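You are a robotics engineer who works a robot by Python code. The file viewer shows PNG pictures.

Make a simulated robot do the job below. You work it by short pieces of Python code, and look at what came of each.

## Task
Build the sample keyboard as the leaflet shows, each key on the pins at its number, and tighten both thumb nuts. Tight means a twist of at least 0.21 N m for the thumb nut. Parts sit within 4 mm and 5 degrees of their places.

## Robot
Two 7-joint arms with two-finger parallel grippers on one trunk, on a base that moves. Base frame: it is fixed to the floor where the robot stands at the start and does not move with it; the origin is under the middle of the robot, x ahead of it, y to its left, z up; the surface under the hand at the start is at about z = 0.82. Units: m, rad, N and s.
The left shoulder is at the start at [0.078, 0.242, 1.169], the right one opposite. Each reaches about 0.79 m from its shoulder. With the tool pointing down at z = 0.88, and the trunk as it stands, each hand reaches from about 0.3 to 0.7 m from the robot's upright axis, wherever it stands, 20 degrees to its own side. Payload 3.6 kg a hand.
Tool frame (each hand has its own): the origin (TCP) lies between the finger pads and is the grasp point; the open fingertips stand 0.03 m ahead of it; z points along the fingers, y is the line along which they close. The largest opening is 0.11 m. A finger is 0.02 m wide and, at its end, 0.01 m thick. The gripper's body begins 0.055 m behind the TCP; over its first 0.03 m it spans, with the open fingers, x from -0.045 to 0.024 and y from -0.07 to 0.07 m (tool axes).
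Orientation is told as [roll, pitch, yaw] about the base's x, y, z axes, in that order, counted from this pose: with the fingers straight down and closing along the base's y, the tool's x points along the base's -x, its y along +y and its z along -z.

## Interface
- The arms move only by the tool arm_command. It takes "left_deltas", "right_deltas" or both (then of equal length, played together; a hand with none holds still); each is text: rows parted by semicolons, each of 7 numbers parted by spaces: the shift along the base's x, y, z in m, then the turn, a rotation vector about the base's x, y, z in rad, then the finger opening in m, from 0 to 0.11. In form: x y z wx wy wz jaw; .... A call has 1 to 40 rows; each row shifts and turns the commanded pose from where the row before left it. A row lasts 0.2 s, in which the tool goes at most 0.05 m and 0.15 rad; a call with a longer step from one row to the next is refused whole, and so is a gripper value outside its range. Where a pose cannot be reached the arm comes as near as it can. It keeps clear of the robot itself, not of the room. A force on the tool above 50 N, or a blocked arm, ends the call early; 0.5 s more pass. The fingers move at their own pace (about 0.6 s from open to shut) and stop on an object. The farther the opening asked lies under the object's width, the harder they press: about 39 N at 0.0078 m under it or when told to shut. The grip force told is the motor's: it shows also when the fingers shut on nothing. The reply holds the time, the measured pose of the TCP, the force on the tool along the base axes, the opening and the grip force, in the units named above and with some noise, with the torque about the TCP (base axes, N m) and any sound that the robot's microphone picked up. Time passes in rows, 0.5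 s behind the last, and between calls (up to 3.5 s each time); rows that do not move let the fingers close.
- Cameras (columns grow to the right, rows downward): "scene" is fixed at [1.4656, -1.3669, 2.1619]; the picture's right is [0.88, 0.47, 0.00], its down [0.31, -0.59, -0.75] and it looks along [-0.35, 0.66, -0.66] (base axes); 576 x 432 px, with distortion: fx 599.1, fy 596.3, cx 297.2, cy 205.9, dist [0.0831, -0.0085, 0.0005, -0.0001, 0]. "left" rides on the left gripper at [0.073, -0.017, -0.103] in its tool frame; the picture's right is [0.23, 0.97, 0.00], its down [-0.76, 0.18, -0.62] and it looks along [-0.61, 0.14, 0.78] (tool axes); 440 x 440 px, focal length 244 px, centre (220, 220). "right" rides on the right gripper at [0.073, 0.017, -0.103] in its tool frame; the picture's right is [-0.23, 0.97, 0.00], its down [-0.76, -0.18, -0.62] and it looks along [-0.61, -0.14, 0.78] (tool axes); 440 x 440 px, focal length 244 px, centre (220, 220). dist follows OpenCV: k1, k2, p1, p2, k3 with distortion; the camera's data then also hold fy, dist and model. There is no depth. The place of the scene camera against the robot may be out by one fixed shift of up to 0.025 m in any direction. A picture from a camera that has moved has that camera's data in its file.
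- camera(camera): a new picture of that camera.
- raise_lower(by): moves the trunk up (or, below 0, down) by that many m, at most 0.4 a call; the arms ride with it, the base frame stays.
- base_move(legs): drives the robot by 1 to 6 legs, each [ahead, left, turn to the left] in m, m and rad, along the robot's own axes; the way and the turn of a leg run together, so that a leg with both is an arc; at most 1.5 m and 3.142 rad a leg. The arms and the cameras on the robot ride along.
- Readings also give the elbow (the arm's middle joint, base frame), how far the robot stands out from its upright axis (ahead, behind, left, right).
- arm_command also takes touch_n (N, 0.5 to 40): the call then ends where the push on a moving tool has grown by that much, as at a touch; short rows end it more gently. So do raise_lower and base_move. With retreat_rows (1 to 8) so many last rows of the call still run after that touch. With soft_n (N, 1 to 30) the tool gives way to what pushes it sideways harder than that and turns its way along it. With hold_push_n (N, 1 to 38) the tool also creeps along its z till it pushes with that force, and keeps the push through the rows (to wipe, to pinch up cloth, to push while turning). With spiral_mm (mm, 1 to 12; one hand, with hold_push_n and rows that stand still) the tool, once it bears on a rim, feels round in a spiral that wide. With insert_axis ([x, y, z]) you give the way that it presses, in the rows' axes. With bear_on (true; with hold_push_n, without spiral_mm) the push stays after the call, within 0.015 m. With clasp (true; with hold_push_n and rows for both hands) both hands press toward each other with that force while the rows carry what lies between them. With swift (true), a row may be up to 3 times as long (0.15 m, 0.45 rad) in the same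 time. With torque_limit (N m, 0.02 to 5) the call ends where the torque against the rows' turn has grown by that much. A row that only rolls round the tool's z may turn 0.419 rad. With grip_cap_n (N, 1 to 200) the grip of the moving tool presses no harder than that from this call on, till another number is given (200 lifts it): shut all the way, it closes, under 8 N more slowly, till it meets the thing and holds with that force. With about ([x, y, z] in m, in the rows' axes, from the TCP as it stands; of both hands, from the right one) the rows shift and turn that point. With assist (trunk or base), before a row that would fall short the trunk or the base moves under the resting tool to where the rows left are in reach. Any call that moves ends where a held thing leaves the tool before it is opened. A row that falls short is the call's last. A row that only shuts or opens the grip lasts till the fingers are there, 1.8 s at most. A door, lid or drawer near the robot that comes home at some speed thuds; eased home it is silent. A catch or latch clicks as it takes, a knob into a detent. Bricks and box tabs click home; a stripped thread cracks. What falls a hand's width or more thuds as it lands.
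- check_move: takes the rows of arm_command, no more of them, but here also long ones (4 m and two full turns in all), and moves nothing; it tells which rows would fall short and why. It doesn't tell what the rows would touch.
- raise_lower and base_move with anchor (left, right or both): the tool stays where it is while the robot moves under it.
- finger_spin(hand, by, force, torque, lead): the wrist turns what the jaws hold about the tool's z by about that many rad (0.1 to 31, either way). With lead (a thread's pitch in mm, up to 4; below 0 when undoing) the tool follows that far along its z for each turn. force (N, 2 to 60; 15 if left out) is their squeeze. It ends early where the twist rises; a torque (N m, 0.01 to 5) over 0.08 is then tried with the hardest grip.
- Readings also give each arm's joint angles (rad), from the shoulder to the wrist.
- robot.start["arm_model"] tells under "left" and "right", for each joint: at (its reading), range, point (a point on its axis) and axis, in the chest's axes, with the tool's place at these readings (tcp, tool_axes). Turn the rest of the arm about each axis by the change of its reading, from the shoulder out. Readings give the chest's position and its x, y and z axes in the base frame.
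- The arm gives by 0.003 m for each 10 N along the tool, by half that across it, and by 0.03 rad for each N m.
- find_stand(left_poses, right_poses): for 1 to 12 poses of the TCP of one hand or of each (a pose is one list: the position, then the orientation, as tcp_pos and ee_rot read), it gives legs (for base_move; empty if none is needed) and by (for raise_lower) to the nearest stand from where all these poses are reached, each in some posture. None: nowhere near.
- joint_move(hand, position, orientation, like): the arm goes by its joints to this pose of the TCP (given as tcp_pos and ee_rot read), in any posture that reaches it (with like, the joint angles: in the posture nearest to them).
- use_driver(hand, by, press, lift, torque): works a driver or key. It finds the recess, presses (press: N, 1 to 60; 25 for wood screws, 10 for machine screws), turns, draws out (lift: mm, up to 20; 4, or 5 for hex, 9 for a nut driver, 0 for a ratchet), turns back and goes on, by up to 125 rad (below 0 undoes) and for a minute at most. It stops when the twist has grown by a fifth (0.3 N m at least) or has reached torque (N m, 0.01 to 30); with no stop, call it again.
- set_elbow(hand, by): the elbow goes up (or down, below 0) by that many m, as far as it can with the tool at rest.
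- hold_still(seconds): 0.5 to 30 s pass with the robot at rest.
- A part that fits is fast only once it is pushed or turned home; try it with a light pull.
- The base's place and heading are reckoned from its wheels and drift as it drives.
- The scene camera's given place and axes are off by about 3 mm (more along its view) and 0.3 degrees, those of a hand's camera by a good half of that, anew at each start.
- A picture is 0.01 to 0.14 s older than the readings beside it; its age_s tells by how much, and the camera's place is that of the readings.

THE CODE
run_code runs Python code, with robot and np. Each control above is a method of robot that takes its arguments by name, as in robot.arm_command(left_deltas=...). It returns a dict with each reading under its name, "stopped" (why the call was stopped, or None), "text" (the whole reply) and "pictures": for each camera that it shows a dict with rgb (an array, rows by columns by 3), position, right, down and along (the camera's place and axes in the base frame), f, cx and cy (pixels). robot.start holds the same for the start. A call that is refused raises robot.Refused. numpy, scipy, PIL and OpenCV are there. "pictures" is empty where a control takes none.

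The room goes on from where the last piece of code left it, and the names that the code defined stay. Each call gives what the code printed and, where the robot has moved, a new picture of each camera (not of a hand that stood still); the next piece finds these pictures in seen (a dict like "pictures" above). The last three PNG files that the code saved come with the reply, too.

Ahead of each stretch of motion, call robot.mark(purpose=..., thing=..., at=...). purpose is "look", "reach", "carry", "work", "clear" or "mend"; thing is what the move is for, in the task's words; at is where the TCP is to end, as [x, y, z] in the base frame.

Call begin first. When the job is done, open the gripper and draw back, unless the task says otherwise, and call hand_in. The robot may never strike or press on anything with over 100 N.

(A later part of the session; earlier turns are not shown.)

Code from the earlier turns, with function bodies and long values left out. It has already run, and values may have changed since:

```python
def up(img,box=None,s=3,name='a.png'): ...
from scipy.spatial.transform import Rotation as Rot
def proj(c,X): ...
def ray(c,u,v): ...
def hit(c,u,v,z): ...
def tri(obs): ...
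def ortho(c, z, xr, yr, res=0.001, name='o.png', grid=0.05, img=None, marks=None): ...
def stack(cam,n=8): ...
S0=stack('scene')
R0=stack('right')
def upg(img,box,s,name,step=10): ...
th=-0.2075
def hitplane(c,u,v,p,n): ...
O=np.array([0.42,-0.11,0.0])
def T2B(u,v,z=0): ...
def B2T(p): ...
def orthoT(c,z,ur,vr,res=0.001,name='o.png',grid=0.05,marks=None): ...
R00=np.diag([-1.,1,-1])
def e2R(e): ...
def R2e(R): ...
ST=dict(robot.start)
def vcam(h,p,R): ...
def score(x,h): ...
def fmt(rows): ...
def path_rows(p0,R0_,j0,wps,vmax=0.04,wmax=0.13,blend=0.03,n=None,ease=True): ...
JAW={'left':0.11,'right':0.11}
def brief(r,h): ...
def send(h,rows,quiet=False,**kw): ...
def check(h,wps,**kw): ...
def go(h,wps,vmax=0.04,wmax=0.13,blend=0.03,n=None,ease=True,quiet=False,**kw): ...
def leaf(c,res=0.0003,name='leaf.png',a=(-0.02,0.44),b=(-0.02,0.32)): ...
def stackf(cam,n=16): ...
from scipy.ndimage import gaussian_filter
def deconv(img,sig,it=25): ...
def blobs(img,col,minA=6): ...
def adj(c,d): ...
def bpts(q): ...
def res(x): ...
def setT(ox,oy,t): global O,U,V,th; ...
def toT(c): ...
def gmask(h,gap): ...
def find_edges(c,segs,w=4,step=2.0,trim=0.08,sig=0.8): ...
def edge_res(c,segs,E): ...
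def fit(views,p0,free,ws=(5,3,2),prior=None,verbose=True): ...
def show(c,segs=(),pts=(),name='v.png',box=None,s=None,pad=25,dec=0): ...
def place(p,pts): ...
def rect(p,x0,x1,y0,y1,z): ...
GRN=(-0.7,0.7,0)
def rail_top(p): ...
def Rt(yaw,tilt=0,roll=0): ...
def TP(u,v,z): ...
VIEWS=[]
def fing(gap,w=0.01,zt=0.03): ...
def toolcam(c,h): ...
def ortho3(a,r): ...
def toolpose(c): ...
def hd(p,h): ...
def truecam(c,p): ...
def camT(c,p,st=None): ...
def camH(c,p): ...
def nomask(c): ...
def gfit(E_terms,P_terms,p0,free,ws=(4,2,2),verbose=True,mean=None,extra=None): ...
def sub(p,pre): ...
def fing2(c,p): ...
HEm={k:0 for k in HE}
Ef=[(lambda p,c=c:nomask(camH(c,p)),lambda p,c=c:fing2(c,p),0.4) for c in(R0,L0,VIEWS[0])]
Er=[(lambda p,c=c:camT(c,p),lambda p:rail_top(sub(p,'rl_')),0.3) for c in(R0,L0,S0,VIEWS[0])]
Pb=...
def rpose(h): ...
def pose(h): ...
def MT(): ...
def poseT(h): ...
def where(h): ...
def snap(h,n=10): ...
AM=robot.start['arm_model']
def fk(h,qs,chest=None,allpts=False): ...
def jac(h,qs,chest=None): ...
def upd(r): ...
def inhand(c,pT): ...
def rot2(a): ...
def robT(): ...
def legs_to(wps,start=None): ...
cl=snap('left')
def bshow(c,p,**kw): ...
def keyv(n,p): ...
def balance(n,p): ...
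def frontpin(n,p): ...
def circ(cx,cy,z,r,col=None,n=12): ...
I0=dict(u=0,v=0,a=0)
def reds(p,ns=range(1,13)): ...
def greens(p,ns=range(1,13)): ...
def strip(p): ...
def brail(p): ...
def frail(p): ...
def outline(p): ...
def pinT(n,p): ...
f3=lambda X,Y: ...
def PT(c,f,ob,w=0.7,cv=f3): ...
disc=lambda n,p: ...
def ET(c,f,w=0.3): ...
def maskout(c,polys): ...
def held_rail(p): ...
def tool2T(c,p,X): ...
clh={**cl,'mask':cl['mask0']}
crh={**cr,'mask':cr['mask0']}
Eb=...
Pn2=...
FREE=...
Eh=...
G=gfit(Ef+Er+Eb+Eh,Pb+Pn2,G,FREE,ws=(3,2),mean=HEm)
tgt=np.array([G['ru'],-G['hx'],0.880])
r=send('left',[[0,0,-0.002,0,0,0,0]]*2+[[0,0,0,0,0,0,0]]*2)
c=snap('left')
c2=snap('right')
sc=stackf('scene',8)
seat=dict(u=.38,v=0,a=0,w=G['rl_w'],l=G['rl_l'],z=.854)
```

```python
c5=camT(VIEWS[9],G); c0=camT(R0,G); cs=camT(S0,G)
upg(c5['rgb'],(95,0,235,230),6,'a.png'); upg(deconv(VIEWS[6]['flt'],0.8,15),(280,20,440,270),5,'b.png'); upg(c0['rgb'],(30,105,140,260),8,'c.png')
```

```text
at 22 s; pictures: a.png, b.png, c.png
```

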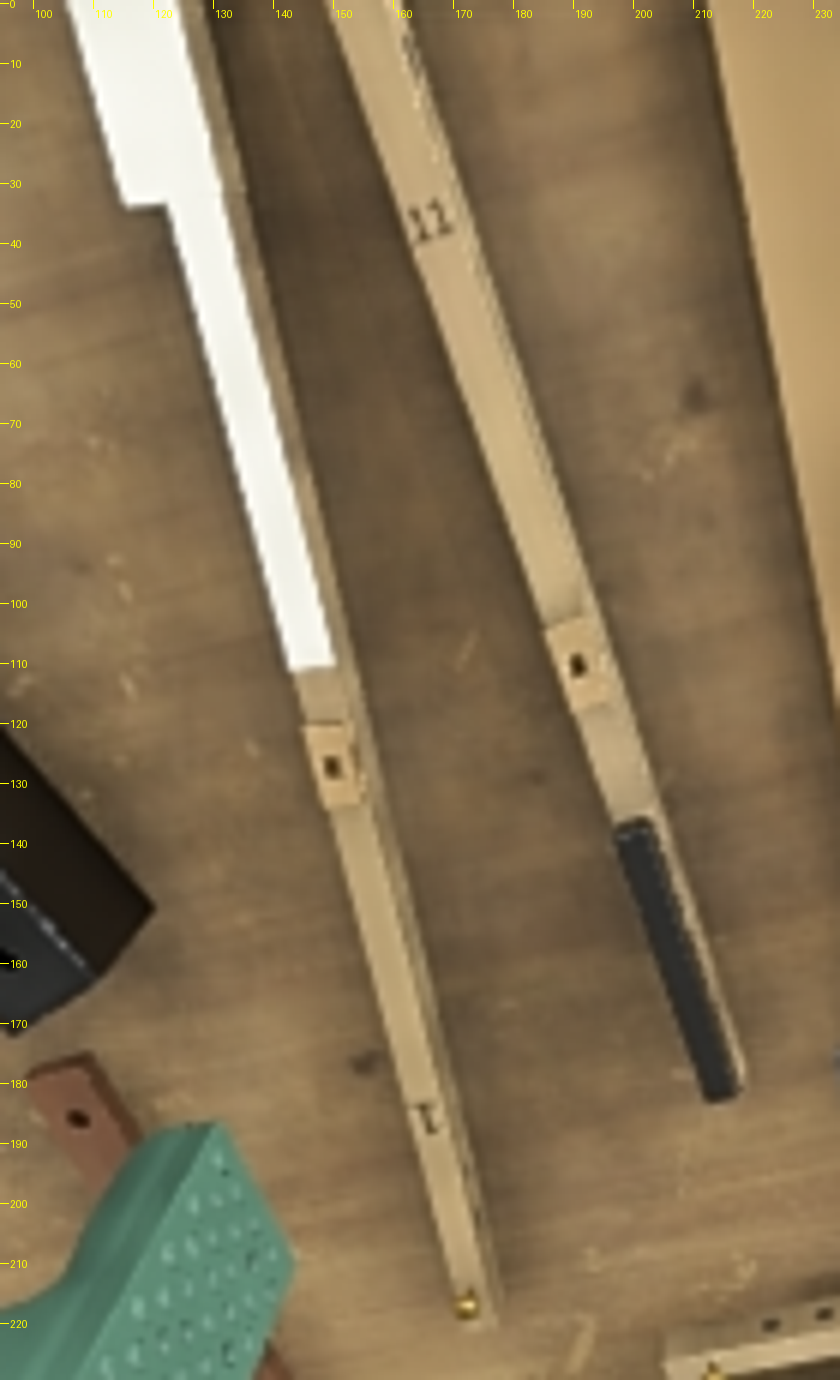

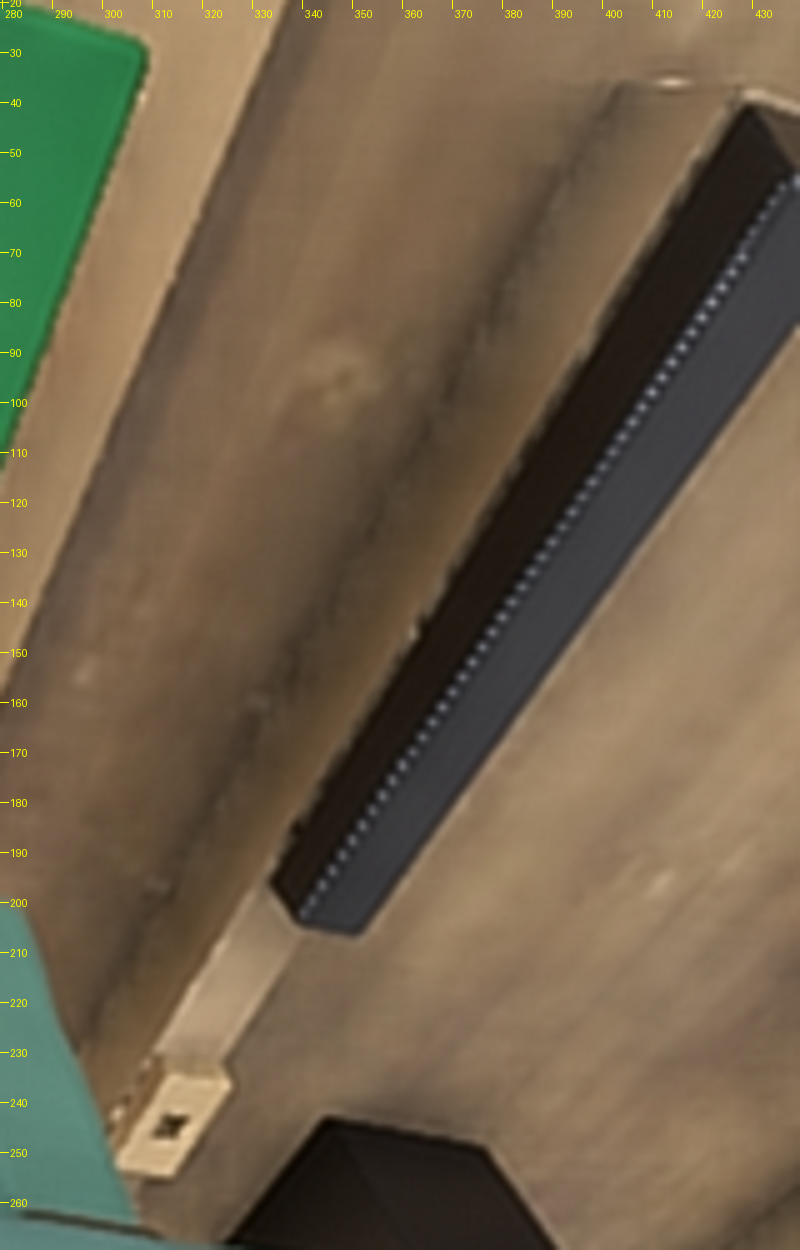

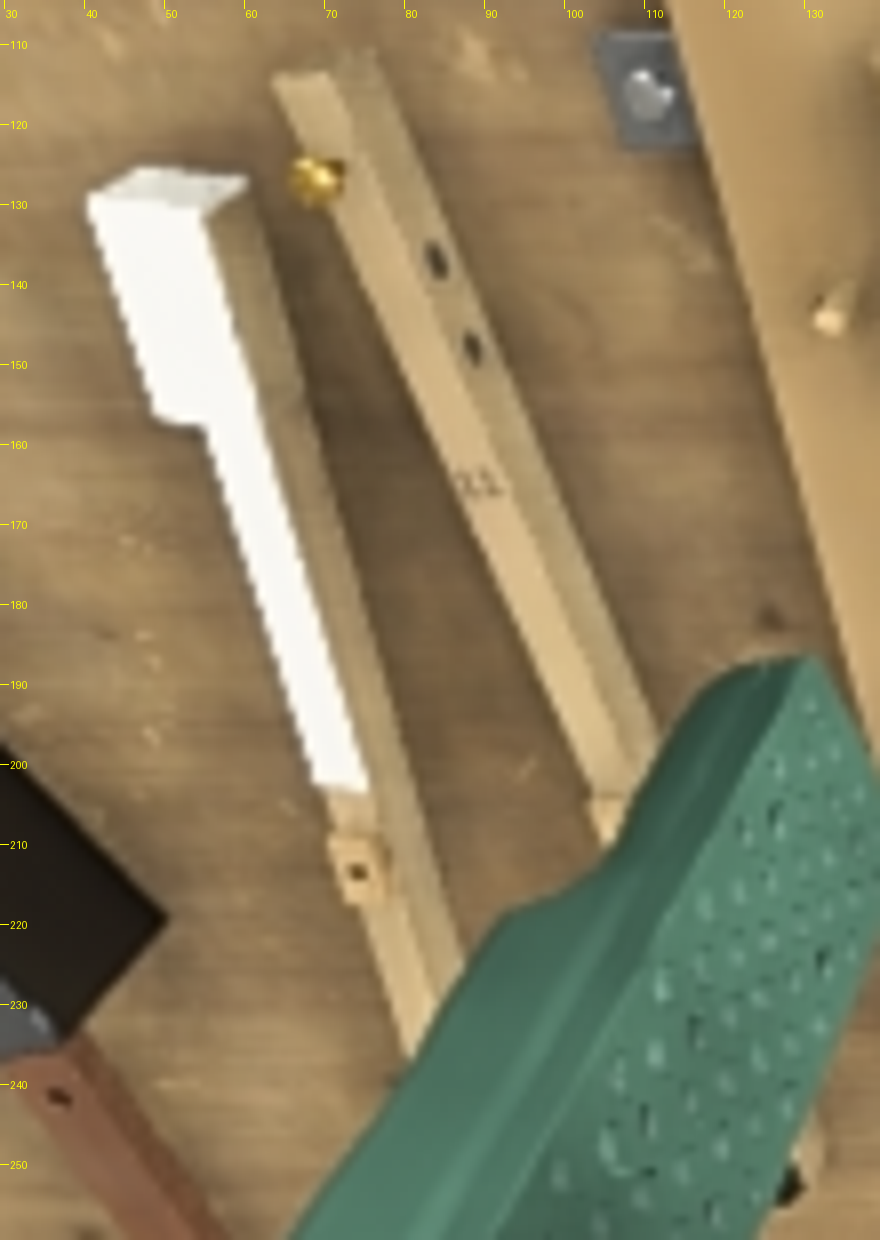

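```python
np.set_printoptions(suppress=True,linewidth=160)
c6=camT(VIEWS[6],G); c4=camT(VIEWS[4],G)
for n,ob in dict(h11=[(c5,190.7,110.2),(cs,205,240.3)],h1=[(c5,149.8,127),(c0,74.1,213.4),(cs,189,255.2)],cap1=[(c5,172,217.3),(cs,226.7,289.5)],iv1=[(c5,142.5,111.5),(c0,68.6,202.8)],iv2=[(c5,150.3,110.4),(c0,75.4,203.6)],hb=[(c5,115.2,34.3),(c0,48.6,156.8)],
   h4=[(c6,313.3,244.7),(c4,327.8,205.5),(c5,290.8,214.2)],cap11=[(c0,68.3,127),(cs,165.8,217.5)]).items():
    X,e=tri(ob); print(n,(X*1000).round(1),np.array(e).ravel())
for n,(c,u,v,z) in dict(f1=(c0,40.3,129.3,.8405),f2=(c0,54.6,131.3,.8405),b1=(c0,63.6,114,.8385),b2=(c0,70.5,113.4,.8385),t1=(c5,197,137,.85),t2=(c5,202.5,135.8,.85),t3=(c5,211.8,183.3,.85),t4=(c5,217.3,182,.85)).items(): print(n,(hit(c,u,v,z)*1000).round(1))
LIM=np.array(AM['left']['range'])
CH0=(np.array([0.058,0,1.170]),np.array([[0.9868,0,-0.1619],[0,1,0],[0.1619,0,0.9868]]).T)
def ik(h,p,R,q0,chest=CH0,it=60):
    q_=np.array(q0,float)
    for i in range(it):
        P_,Rr,pts,axs=fk(h,q_,chest,True); e=np.r_[p-P_,Rot.from_matrix(R@Rr.T).as_rotvec()*0.3]
        if np.linalg.norm(e)<2e-4: break
        J=np.vstack([np.cross(axs,P_-pts).T,axs.T*0.3]); W=np.ones(7)
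        for k in range(2):
            Jw=J*W; dq=W*(Jw.T@np.linalg.solve(Jw@Jw.T+1e-3*np.eye(6),e))
            bad=((q_+dq<LIM[:,0]+.02)&(dq<0))|((q_+dq>LIM[:,1]-.02)&(dq>0))
            if not bad.any(): break
            W[bad]=0
        q_=np.clip(q_+dq*min(1,0.3/np.abs(dq).max()),LIM[:,0]+.02,LIM[:,1]-.02)
    return q_,np.linalg.norm(e)
print(ST['right_joint angles'],ST['left_joint angles'])
for sgn in(1,-1):
    check('right',[(TP(.18,-.19,.95),Rt(sgn*np.pi/2),.04),(TP(.18,-.19,.93),Rt(sgn*np.pi*.995),.04),(TP(.18,-.19,.858),None,.04)],vmax=.1,wmax=.4)
```

```text
h11 [ 222.9 -191.4  844.5] [-0. -0. -0. -0.]
h1 [ 232.6 -265.3  843.7] [ 0.1 -0.3 -0.4  0.   0.2  0. ]
cap1 [ 417.8 -292.3  849. ] [ 0.3  0.1 -0.2  0. ]
iv1 [ 208.5 -268.9  838.7] [ 0.  0. -0. -0.]
iv2 [ 209.9 -255.2  839.8] [ 0.3  0.1 -0.3 -0.1]
hb [ 107.6 -263.8  838.6] [-0. -0.  0.  0.]
h4 [472.2 -45.6 843. ] [-0.5 -0.8 -0.3  0.2  0.1  0.4]
cap11 [  53.2 -201.1  847.4] [ 0. -0. -0. -0.]
f1 [  57.9 -253.8  840.5]
f2 [  61.8 -231.3  840.5]
b1 [  35.1 -205.7  838.5]
b2 [  34.5 -194.1  838.5]
t1 [ 264.6 -192.7  850. ]
t2 [ 264.8 -183.2  850. ]
t3 [ 356.3 -190.3  850. ]
t4 [ 355.9 -179.4  850. ]
[2.281, 0.382, -1.689, 1.703, -1.693, 1.951, -2.482] [1.518, 0.124, -1.539, 0.859, 1.934, -1.726, -0.311]
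10 rows: right hand would fall short: row 3, 4, 5, 6, 7, 8, 9, 10 (row 3: joint 7 at its end (1 is at the shoulder); short by 0.025 m and 0.192 rad; another posture of the arm reaches the last pose; with assist the robot looks for a place from which the rows are in reach)
10 rows: every row is in reach
at 22 s; pictures: scene
```

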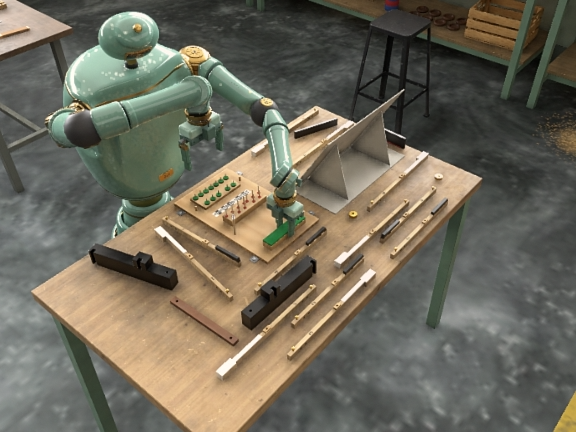

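```python
KS={'B11':((205,240.3),(165.8,217.5)),'B4':((297,251.2),(258.7,283.3)),'Bc':((334.5,280.8),(296,315.8)),'Bd':((405,213.7),(432.5,186.8)),'Be':((424,220.7),(395,247.7)),
 'W1':((189,255.2),(226.7,289.5)),'W8':((283,130),(314.3,108.8)),'W5':((323,140),(290.8,162)),'Wc':((401,175),(371.3,201.2)),'Wd':((371.5,231),(404.7,200)),'We':((266.2,328),(310.3,285.5)),'Wf':((336.5,305),(292.5,347.5))}
KP={}
for k,(h_,cp) in KS.items():
    a=hit(cs,*h_,.8435); b=hit(cs,*cp,.848); KP[k]=dict(u=a[0],v=a[1],a=float(np.arctan2(*(b-a)[1::-1]))); print(k,a[:2].round(3),round(KP[k]['a'],3),round(np.linalg.norm((b-a)[:2]),3))
for n,(u,v,z) in dict(nut1=(352.3,212.8,.828),nut2=(438,175.6,.828),tFR=(31.5,291.5,.818),tFL=(316,105.5,.818),tBL=(482,178,.818),l0=(291.5,189.5,.818),l1=(335,213.3,.82),l2=(404,155.5,.82)).items(): print(n,hit(cs,u,v,z).round(3))
print(hitplane(cs,328,144,hit(cs,291.5,189.5,.818),np.array([0,1,0])).round(3))
orthoT2=lambda c,*a,**k: None
def orthoC(c,z,ur,vr,res=0.001,name='o.png',grid=0.05,marks=None):
    sv=(O[0],O[1],th); setT(0,0,0); orthoT(c,z,ur,vr,res,name,grid,marks); setT(*sv)
c=dict(cs); c['rgb']=deconv(S0['rgb'],0.6,10)
orthoC(c,0.839,(0.42,0.76),(-0.52,0.1),0.0004,'a.png'); orthoC(c,0.839,(0.42,0.76),(0.0,0.68),0.00045,'b.png')
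```

```text
B11 [ 0.222 -0.191] -3.078 0.169
B4 [ 0.47  -0.045] -1.565 0.172
Bc [ 0.629 -0.067] -1.581 0.17
Bd [0.629 0.309] 1.571 0.171
Be [0.694 0.32 ] -1.584 0.166
W1 [ 0.232 -0.265] -0.138 0.187
W8 [0.011 0.419] 1.558 0.189
W5 [0.17  0.465] -1.574 0.186
Wc [0.51  0.473] -1.553 0.186
Wd [0.593 0.173] 1.562 0.189
We [ 0.591 -0.316] 1.576 0.188
Wf [ 0.687 -0.134] -1.576 0.187
nut1 [0.487 0.218 0.828]
nut2 [0.602 0.57  0.828]
tFR [-0.025 -0.631  0.818]
tFL [-0.026  0.67   0.818]
tBL [0.722 0.668 0.818]
l0 [0.248 0.191 0.818]
l1 [0.44  0.187 0.82 ]
l2 [0.442 0.605 0.82 ]
[0.397 0.191 1.08 ]
at 22 s; pictures: a.png, b.png
```

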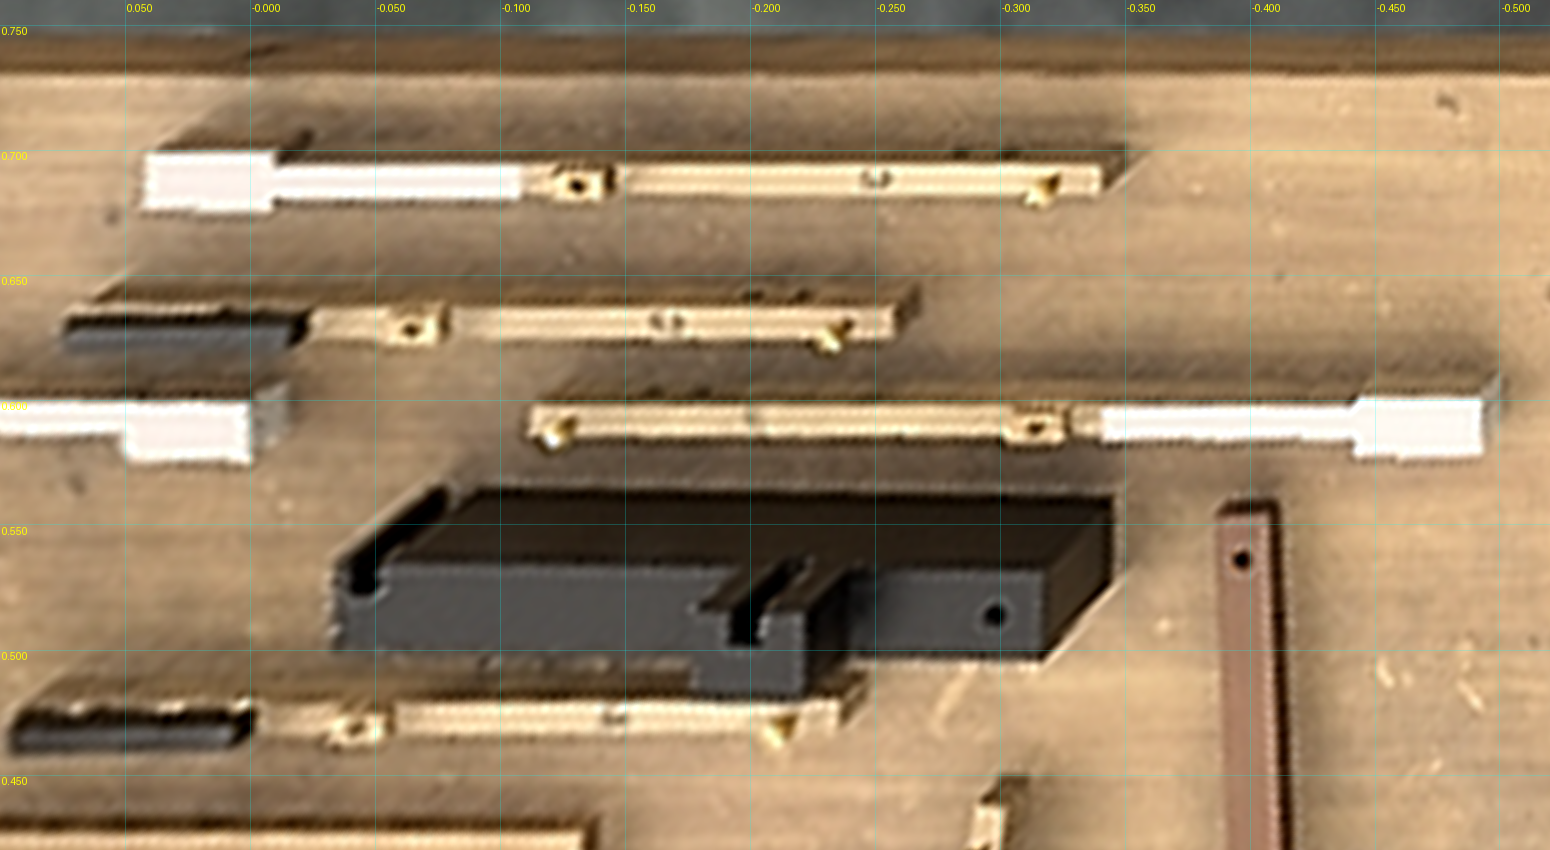

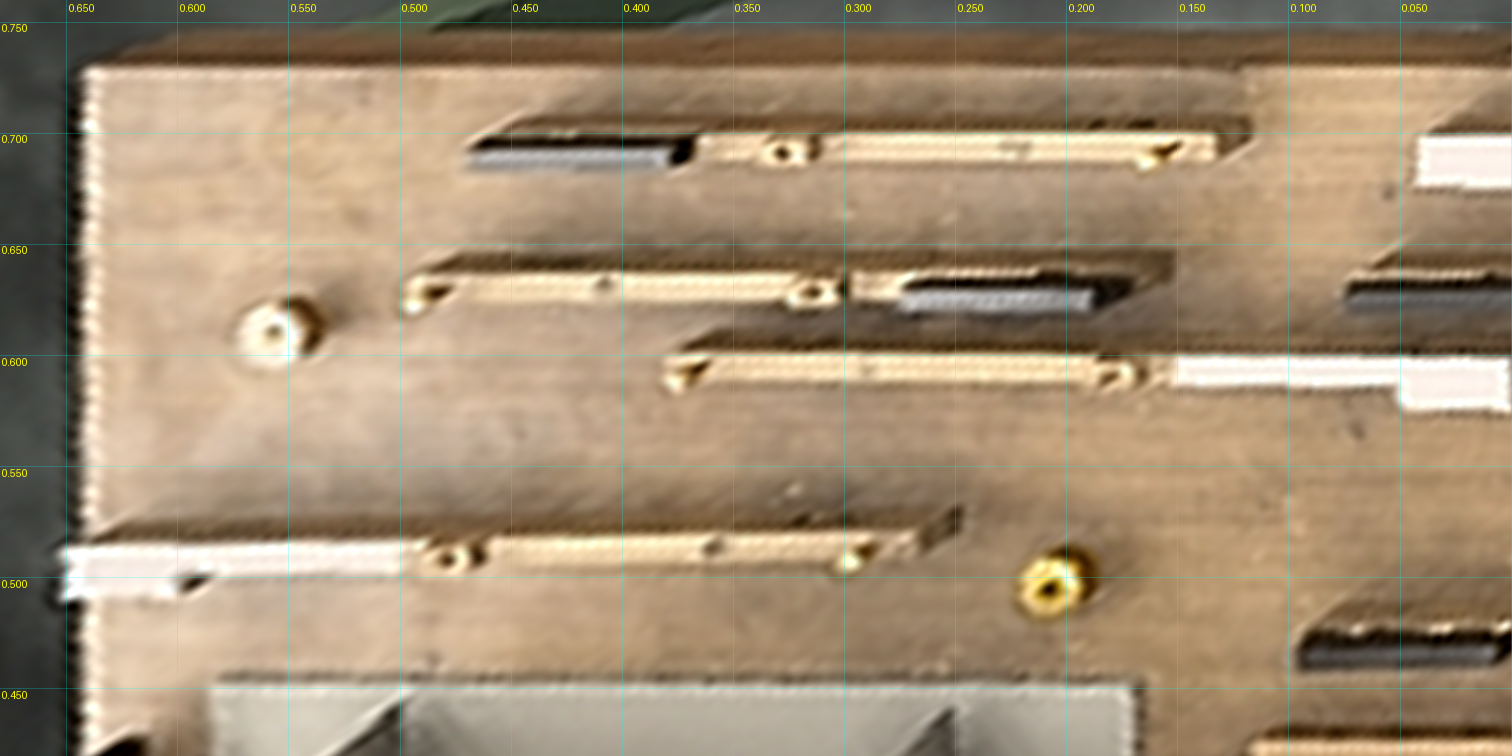

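```python
def go2(wl,wr,vmax=0.04,wmax=0.13,blend=0.03,do=True,**kw):
    pl,Rl=pose('left'); pr,Rr=pose('right')
    N=max(len(path_rows(pl,Rl,JAW['left'],wl,vmax,wmax,blend)),len(path_rows(pr,Rr,JAW['right'],wr,vmax,wmax,blend)))
    a=path_rows(pl,Rl,JAW['left'],wl,vmax,wmax,blend,n=N); b=path_rows(pr,Rr,JAW['right'],wr,vmax,wmax,blend,n=N)
    ck=robot.check_move(left_deltas=fmt(a),right_deltas=fmt(b))['text']; print(N,ck)
    if not do or 'every row' not in ck: return None
    r=upd(robot.arm_command(left_deltas=fmt(a),right_deltas=fmt(b),**kw)); JAW['left']=a[-1][6]; JAW['right']=b[-1][6]; brief(r,'left'); brief(r,'right'); return r
robot.mark(purpose='clear',thing='back rail',at=TP(.13,.25,1.17).tolist())
send('left',[[0,0,0.002,0,0,0,0.05],[0,0,0,0,0,0,0.05]])
k=KP['B11']; gp=place(k,[(0.035,0,0)])[0]; print(gp)
robot.mark(purpose='reach',thing='black key 11',at=TP(gp[0],gp[1],.857).tolist())
r=go2([(TP(.38,.004,.92),None,.05),(TP(.32,.02,1.0),None,.05),(TP(.13,.25,1.17),None,.05)],
      [(TP(.2,-.18,1.03),Rt(-np.pi/2),.06),(TP(gp[0],gp[1],.93),Rt(k['a']),.035),(TP(gp[0],gp[1],.89),None,.035)],wmax=0.14)
where('right'); c=snap('right'); upg(c['rgb'],(100,0,330,270),5,'a.png')
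```

```text
left t 23.1 pos [0.7978, -0.1887, 0.8647] rot [-0.007, -0.003, -1.79] F [0.3, -0.3, -0.9] T [-0.06, 0.0, -0.02] gap 0.0501 grip 0.0 stopped: None
    left joints allow a turn about the tool's z of: [2.618, -3.665] | stops so far: 1, the hardest at 63 N
[ 0.1871367  -0.19299609  0.        ]
24 left hand would fall short: row 24 (row 24: joint 1, 5 at its end (1 is at the shoulder); short by 0.006 m and 0.0 rad; another posture of the arm reaches the last pose; with assist the robot looks for a place from which the rows are in reach)
right T pos [ 205.9 -139.9 1152.4] rpy [-2.2  3.8  2.4]
view 10
at 23 s; pictures: scene, left, a.png
```

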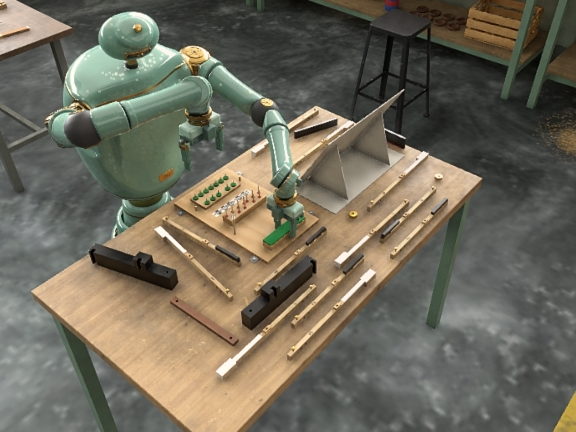

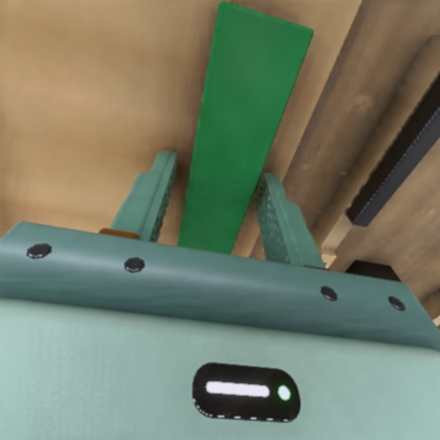

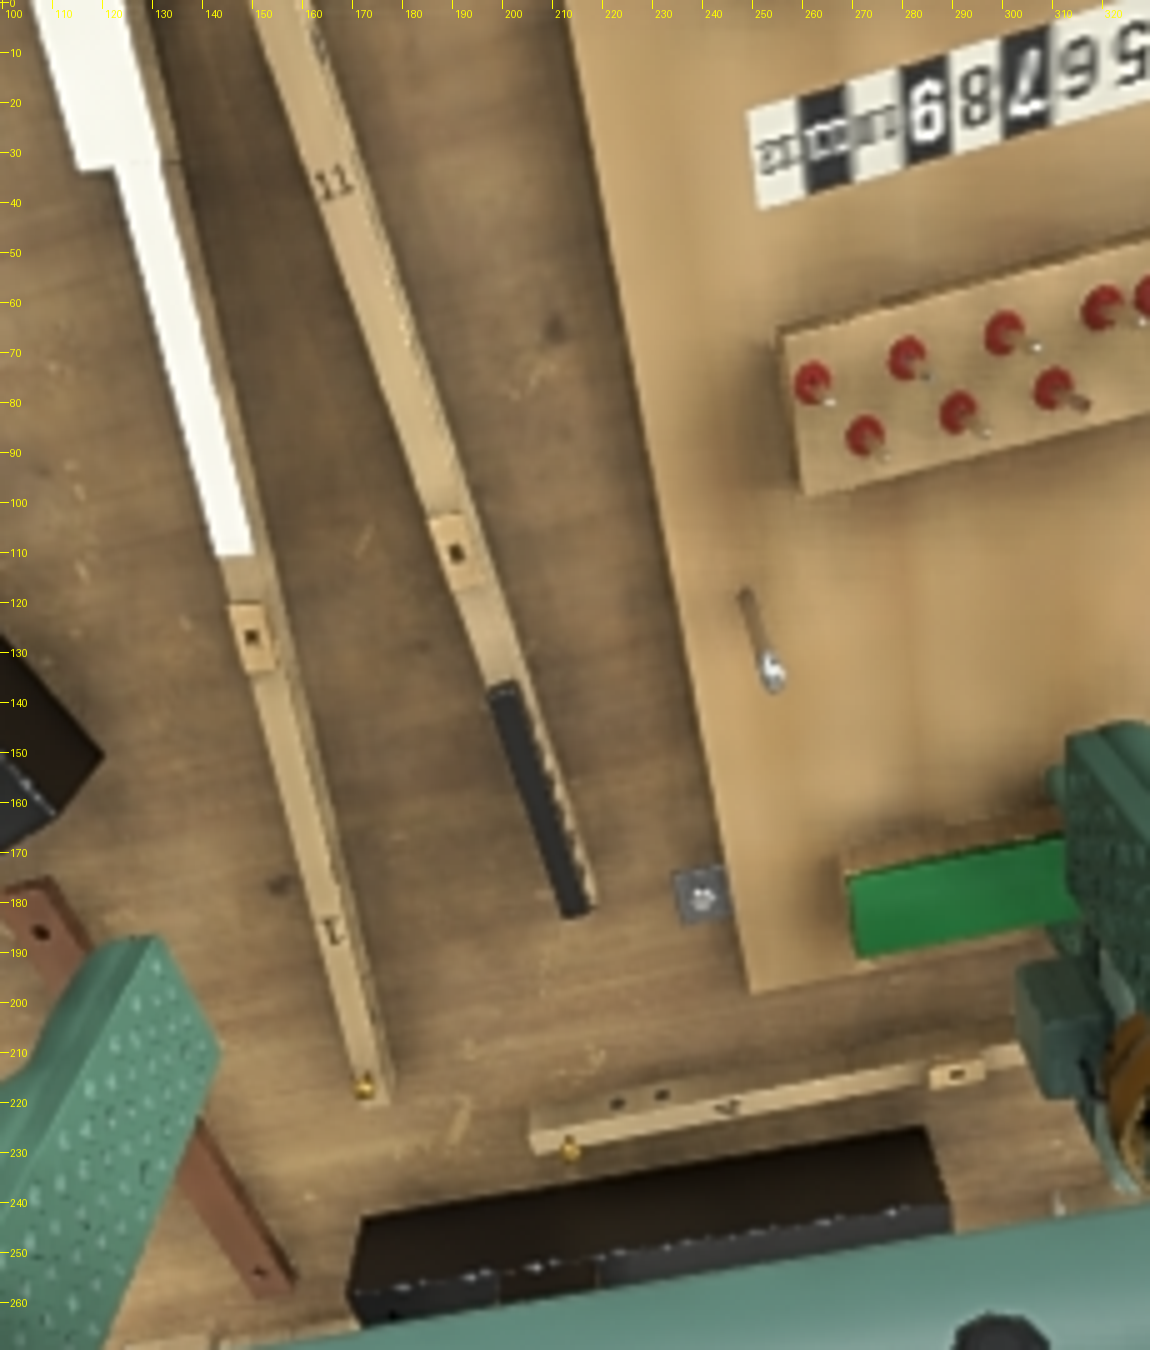

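```python
r=go2([(TP(.38,.004,.92),None,.05),(TP(.32,.02,1.0),None,.05),(TP(.19,.25,1.15),None,.05)],
      [(TP(.2,-.18,1.03),Rt(-np.pi/2),.06),(TP(gp[0],gp[1],.93),Rt(k['a']),.035),(TP(gp[0],gp[1],.89),None,.035)],wmax=0.14)
if r:
    where('right'); c=snap('right'); upg(c['rgb'],(100,0,330,270),5,'a.png')
```

```text
24 every row is in reach
left t 28.6 pos [0.6632, 0.0911, 1.1496] rot [-0.004, -0.004, -1.791] F [0.5, 0.4, -0.6] T [-0.03, 0.02, 0.02] gap 0.0501 grip 0.0 stopped: None
    left joints allow a turn about the tool's z of: [3.142, -3.316] | right joints allow a turn about the tool's z of: [2.618, -4.014] | stops so far: 1, the hardest at 63 N
right t 28.6 pos [0.5673, -0.3398, 0.889] rot [-0.003, -0.001, 2.997] F [0.8, 0.0, -0.1] T [-0.01, 0.0, 0.0] gap 0.0347 grip 0.0 stopped: None
    left joints allow a turn about the tool's z of: [3.142, -3.316] | right joints allow a turn about the tool's z of: [2.618, -4.014] | stops so far: 1, the hardest at 63 N
right T pos [ 188.3 -192.3  889.7] rpy [   -3.7    -1.4 -3075.8]
view 11
at 29 s; pictures: scene, right, left, a.png
```

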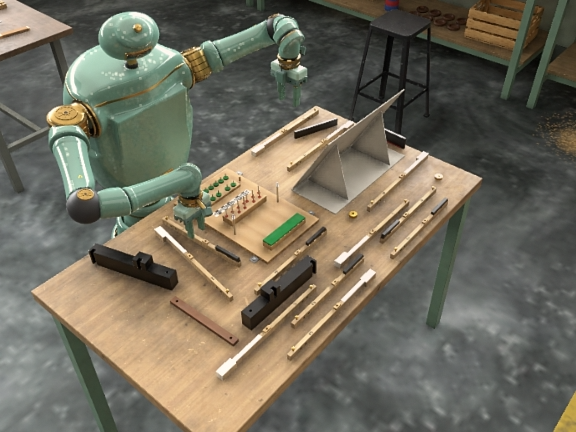

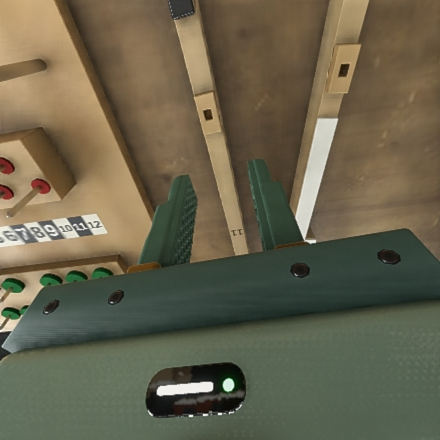

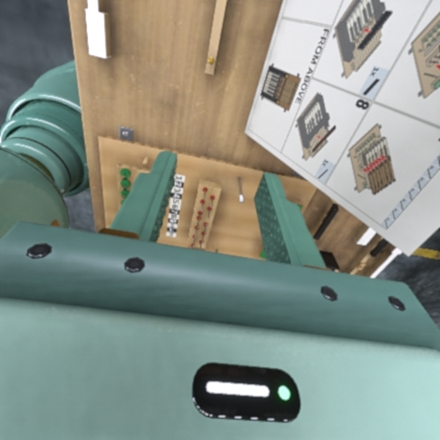

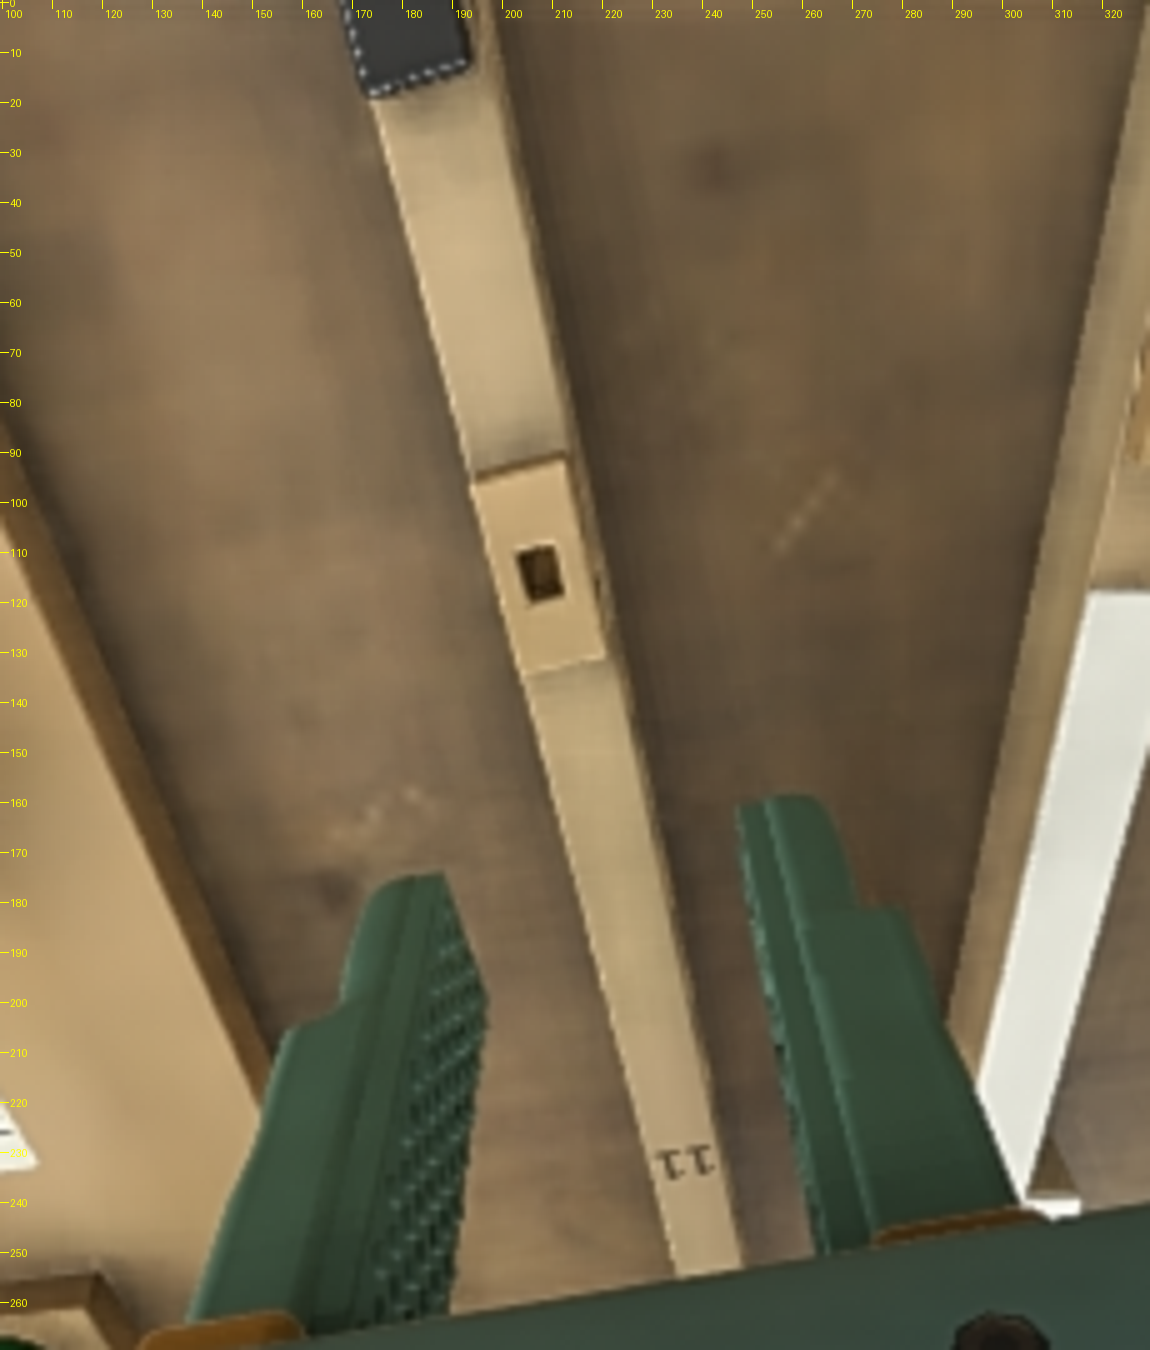

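```python
v11=VIEWS[11]; v10=VIEWS[10]
G.update(kw=.0114,kz1=.838,kbz=.8435,kbl=.024,kbw=.0112,khl=.007,khw=.0046,k_u=KP['B11']['u'],k_v=KP['B11']['v'],k_a=KP['B11']['a'])
def keysegs(p,k,x0=-0.038,x1=0.12,parts='hbs'):
    sg=[]
    if 'h' in parts: sg+=rect(k,-p['khl']/2,p['khl']/2,-p['khw']/2,p['khw']/2,p['kbz'])
    if 'b' in parts: sg+=rect(k,-p['kbl']/2,p['kbl']/2,-p['kbw']/2,p['kbw']/2,p['kbz'])
    if 's' in parts:
        for s in(-1,1):
            sg.append(tuple(place(k,[(0.018,s*p['kw']/2,p['kz1']),(x1,s*p['kw']/2,p['kz1'])])))
            if x0<-0.02: sg.append(tuple(place(k,[(x0,s*p['kw']/2,p['kz1']),(-0.016,s*p['kw']/2,p['kz1'])])))
    return sg
h_=hit(camT(v11,G),207.2,113.8,.8435); print(h_); G.update(k_u=h_[0],k_v=h_[1])
Ek=[ET(v11,lambda p:keysegs(p,sub(p,'k_')),0.4),ET(v10,lambda p:keysegs(p,sub(p,'k_'),parts='bs'),0.25)]
Eb2=[ET(v11,lambda p:reds(p,[10,11,12])+strip(p)+outline(p)[:1],0.3),ET(VIEWS[6],lambda p:outline(p)[1:2],0.2)]
KF=dict(kw=.001,kz1=.002,kbz=.002,kbl=.002,kbw=.001,khl=.001,khw=.001,k_u=.005,k_v=.005,k_a=.02)
G4=gfit(Ef+Er+Eb+Eh+Ek+Eb2,Pb+Pn2,G,{**FREE,**KF},ws=(3,2),mean=HEm)
show(camT(v11,G4),keysegs(G4,sub(G4,'k_'))+reds(G4)+strip(G4)+outline(G4)+greens(G4),[pinT(n,G4) for n in range(1,13)],name='a.png',box=(0,0,280,320),s=4.5)
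```

```text
[ 0.22455095 -0.190295    0.8435    ]
ltx -1.65±0.25, lty 1.04±0.15, ltz 0.76±0.54, rtx 2.10±0.23, rty -0.91±0.13, rtz -0.04±0.56, lrx -5.00±0.72, lry -0.02±1.03, lrz -3.00±1.04, rrx -7.42±0.41, rry -4.39±0.76, rrz 1.72±0.78, stx 1.96±4.54, sty 0.66±4.56, stz -13.00±5.74, srx 1.22±2.50, sry 1.52±2.58, srz -2.16±1.96, zb 831.00±0.56, W 124.98±0.14, L 419.49±0.39, su 259.95±0.38, sv 102.00±0.29, sz 913.77±0.80, du 84.24±0.71, dv 101.80±0.56, dz 847.80±1.34, ru 378.45±0.66, rv 59.82±0.38, rz 841.07±0.95, k1u 44.73±0.50, k2u 373.89±0.70, kv 136.76±0.34, kz 824.26±0.88, gwu 48.62±0.30, gz 845.22±0.88, gp 23.53±0.03, rwu 199.45±0.30, rbu 216.43±0.30, rz_ 855.17±0.56, rr 5.08±0.05, gbu 94.76±0.43, gr 8.99±0.12, n0 135.87±0.29, n1 157.72±0.30, pz 885.75±0.66, ox0 424.70±0.24, oy0 -106.36±0.20, th0 -210.31±1.01, ox1 425.98±0.30, oy1 -111.77±0.30, th1 -213.04±1.16, g0 1.95±0.22, fw 9.79±0.07, fz 29.71±0.54, rl_u 77.21±0.31, rl_v 258.83±0.25, rl_a 0.82±2.07, rl_w 35.67±0.14, rl_l 162.74±0.37, rl_z 843.94±0.71, hx -3.55±0.22, hy 0.16±0.15, hz 12.49±0.75, ha 0.82±2.44, kw 12.49±0.12, kz1 836.28±0.99, kbz 843.02±0.98, kbl 22.29±0.25, kbw 11.09±0.16, khl 5.95±0.34, khw 4.51±0.28, k_u 222.66±0.46, k_v -190.65±0.16, k_a -3089.29±1.35
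  n/med: [(112, 0.26), (109, 0.22), (56, 0.26), (93, 0.14), (109, 0.07), (44, 0.27), (165, 0.11), (331, 0.15), (203, 0.14), (169, 0.22), (161, 0.24), (138, 0.15), (158, 0.17), (77, 0.13), (90, 0.08), (30, 0.52), (229, 0.09), (109, 0.55), (137, 0.19), (26, 0.51), (42, 0.18), (46, 0.19), (12, 0.23), (2, 0.4), (22, 0.39), (10, 0.26), (12, 0.21), (2, 0.99), (2, 0.87)]
at 29 s; pictures: a.png
```

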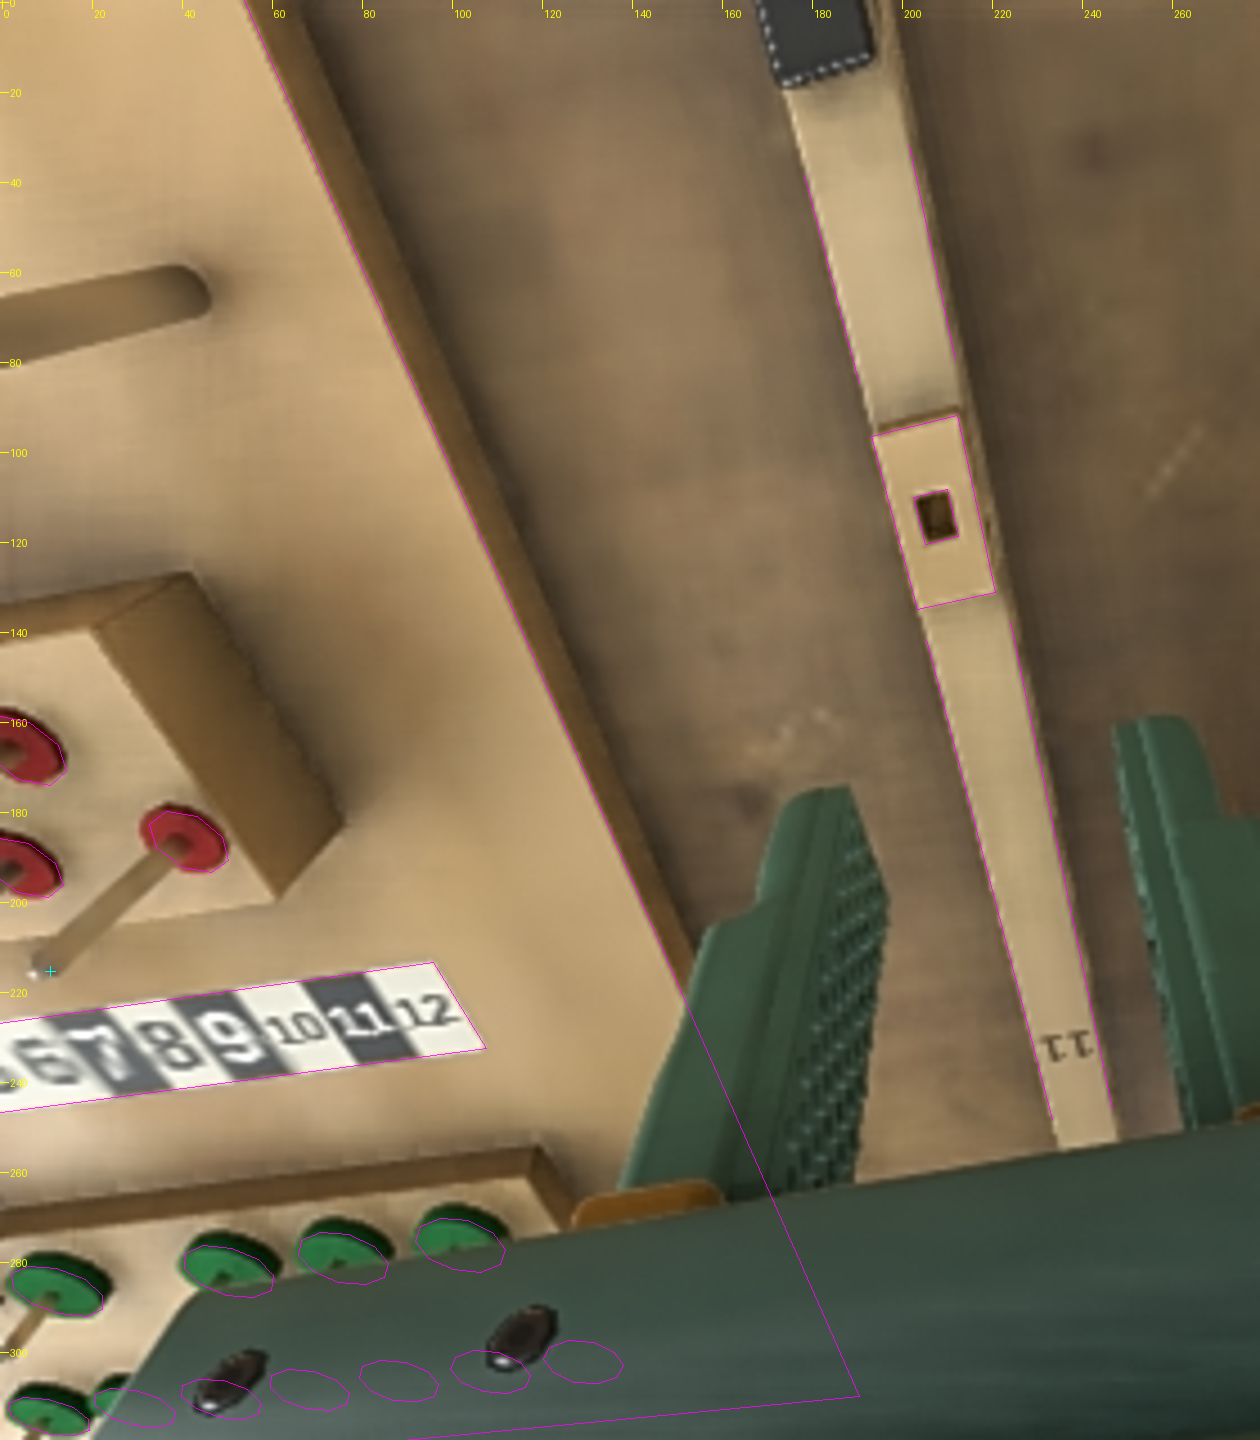

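```python
G=G4; G.update(kw=.0115,kz1=.839,kbz=.8438); setT(G['ox1'],G['oy1'],G['th1'])
def keyvis(p,k,c,x0=-0.038,x1=0.12):
    """slot, button and the top edge that stands free against the ground"""
    s=-1 if c['hand']=='right' else 1
    sg=keysegs(p,k,parts='hb')
    sg.append(tuple(place(k,[(0.018,s*p['kw']/2,p['kz1']),(x1,s*p['kw']/2,p['kz1'])])))
    if x0<-0.02: sg.append(tuple(place(k,[(x0,s*p['kw']/2,p['kz1']),(-0.016,s*p['kw']/2,p['kz1'])])))
    return sg
def find_hole(c,cam,X,rad=22):
    """darkest compact spot with a bright surround near the projection of X"""
    g=c['flt'].mean(2); uv=proj(cam,X)[0]; d=np.linalg.norm(np.array(X)-cam['position']); s=0.0021/d*243.5
    r=gaussian_filter(g,s*2.0)-gaussian_filter(g,s*0.75)
    yy,xx=np.mgrid[:440,:440]; r=np.where((xx-uv[0])**2+(yy-uv[1])**2<rad**2,r,-1e3); i=np.unravel_index(np.argmax(r),r.shape)
    return i[1],i[0],r[i]
def lift_segs(k,sg):
    """key-frame segments (origin: slot's top, x to the back, z up) -> tool axes"""
    R=Rot.from_euler('xyz',[k['r'],k['p'],k['a']]).as_matrix(); F=R00@R
    return [tuple(np.array([k['x'],k['y'],k['z']])+F@np.array(q) for q in s[:2]) for s in sg]
def heldsegs(p,k,c,black=True):
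    pp={**p,'kbz':0,'kz1':p['kz1']-p['kbz']}; s=-1 if c['hand']=='right' else 1
    sg=keysegs(pp,I0,parts='hb')+[((-0.039 if black else -0.022,s*p['kw']/2,pp['kz1']),(-0.014,s*p['kw']/2,pp['kz1'])),((0.014,s*p['kw']/2,pp['kz1']),(0.024,s*p['kw']/2,pp['kz1']))]
    return lift_segs(k,sg)
def fit_held(c,k0,black=True,name='h.png'):
    cam=nomask(camH(c,G)); u,v,sc=find_hole(c,cam,[k0['x'],k0['y'],k0['z']],15); X=hit(cam,u,v,k0['z'])
    p={**G,**{'h_'+a:b for a,b in k0.items()}}; m=dict(p); p['h_x'],p['h_y']=X[0],X[1]
    p=gfit([(lambda p:cam,lambda p:heldsegs(p,sub(p,'h_'),c,black),0.4)],[],p,dict(h_x=.01,h_y=.003,h_z=.0007,h_a=.004),ws=(2,2),mean=m)
    k=sub(p,'h_')
    if name: show(cam,heldsegs(G,k,c,black),name=name,pad=20)
    return k
k=sub(G,'k_'); gp=place(k,[(0.035,0,0)])[0]
r=go('right',[(TP(gp[0],gp[1],.868),Rt(k['a']),0.028),(TP(gp[0],gp[1],.857),None,0.028)],vmax=0.008,blend=0.002,ease=False,touch_n=5)
print(gp); where('right')
if not r['stopped']:
    send('right',[[0,0,0,0,0,0,0.0]]); where('right'); c=snap('right'); pg,_=poseT('right')
    K=fit_held(c,dict(x=.035,y=0,z=pg[2]-G['kbz'],r=0,p=0,a=0))
```

```text
right t 30.3 pos [0.5687, -0.3389, 0.8578] rot [0.006, 0.001, 2.98] F [-0.5, -0.2, 0.1] T [-0.04, 0.01, 0.0] gap 0.0276 grip 0.1 stopped: None
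    right joints allow a turn about the tool's z of: [2.443, -4.189] | stops so far: 1, the hardest at 63 N
[ 0.18771186 -0.19248227  0.        ]
right T pos [ 187.6 -191.4  857.7] rpy [    4.      0.8 -3093.7]
right t 30.9 pos [0.5684, -0.3391, 0.8576] rot [0.006, 0.001, 2.98] F [0.5, 0.9, 0.1] T [0.01, -0.02, 0.0] gap 0.011 grip 38.9 stopped: None
    right joints allow a turn about the tool's z of: [2.443, -4.189] | stops so far: 1, the hardest at 63 N
right T pos [ 187.4 -191.7  857.5] rpy [    3.3     0.9 -3093.6]
view 12
h_x 35.48±0.17, h_y -0.67±0.09, h_z 13.67±0.49, h_a 3.95±2.10
  n/med: [(129, 0.12)]
at 31 s; pictures: scene, right, h.png
```

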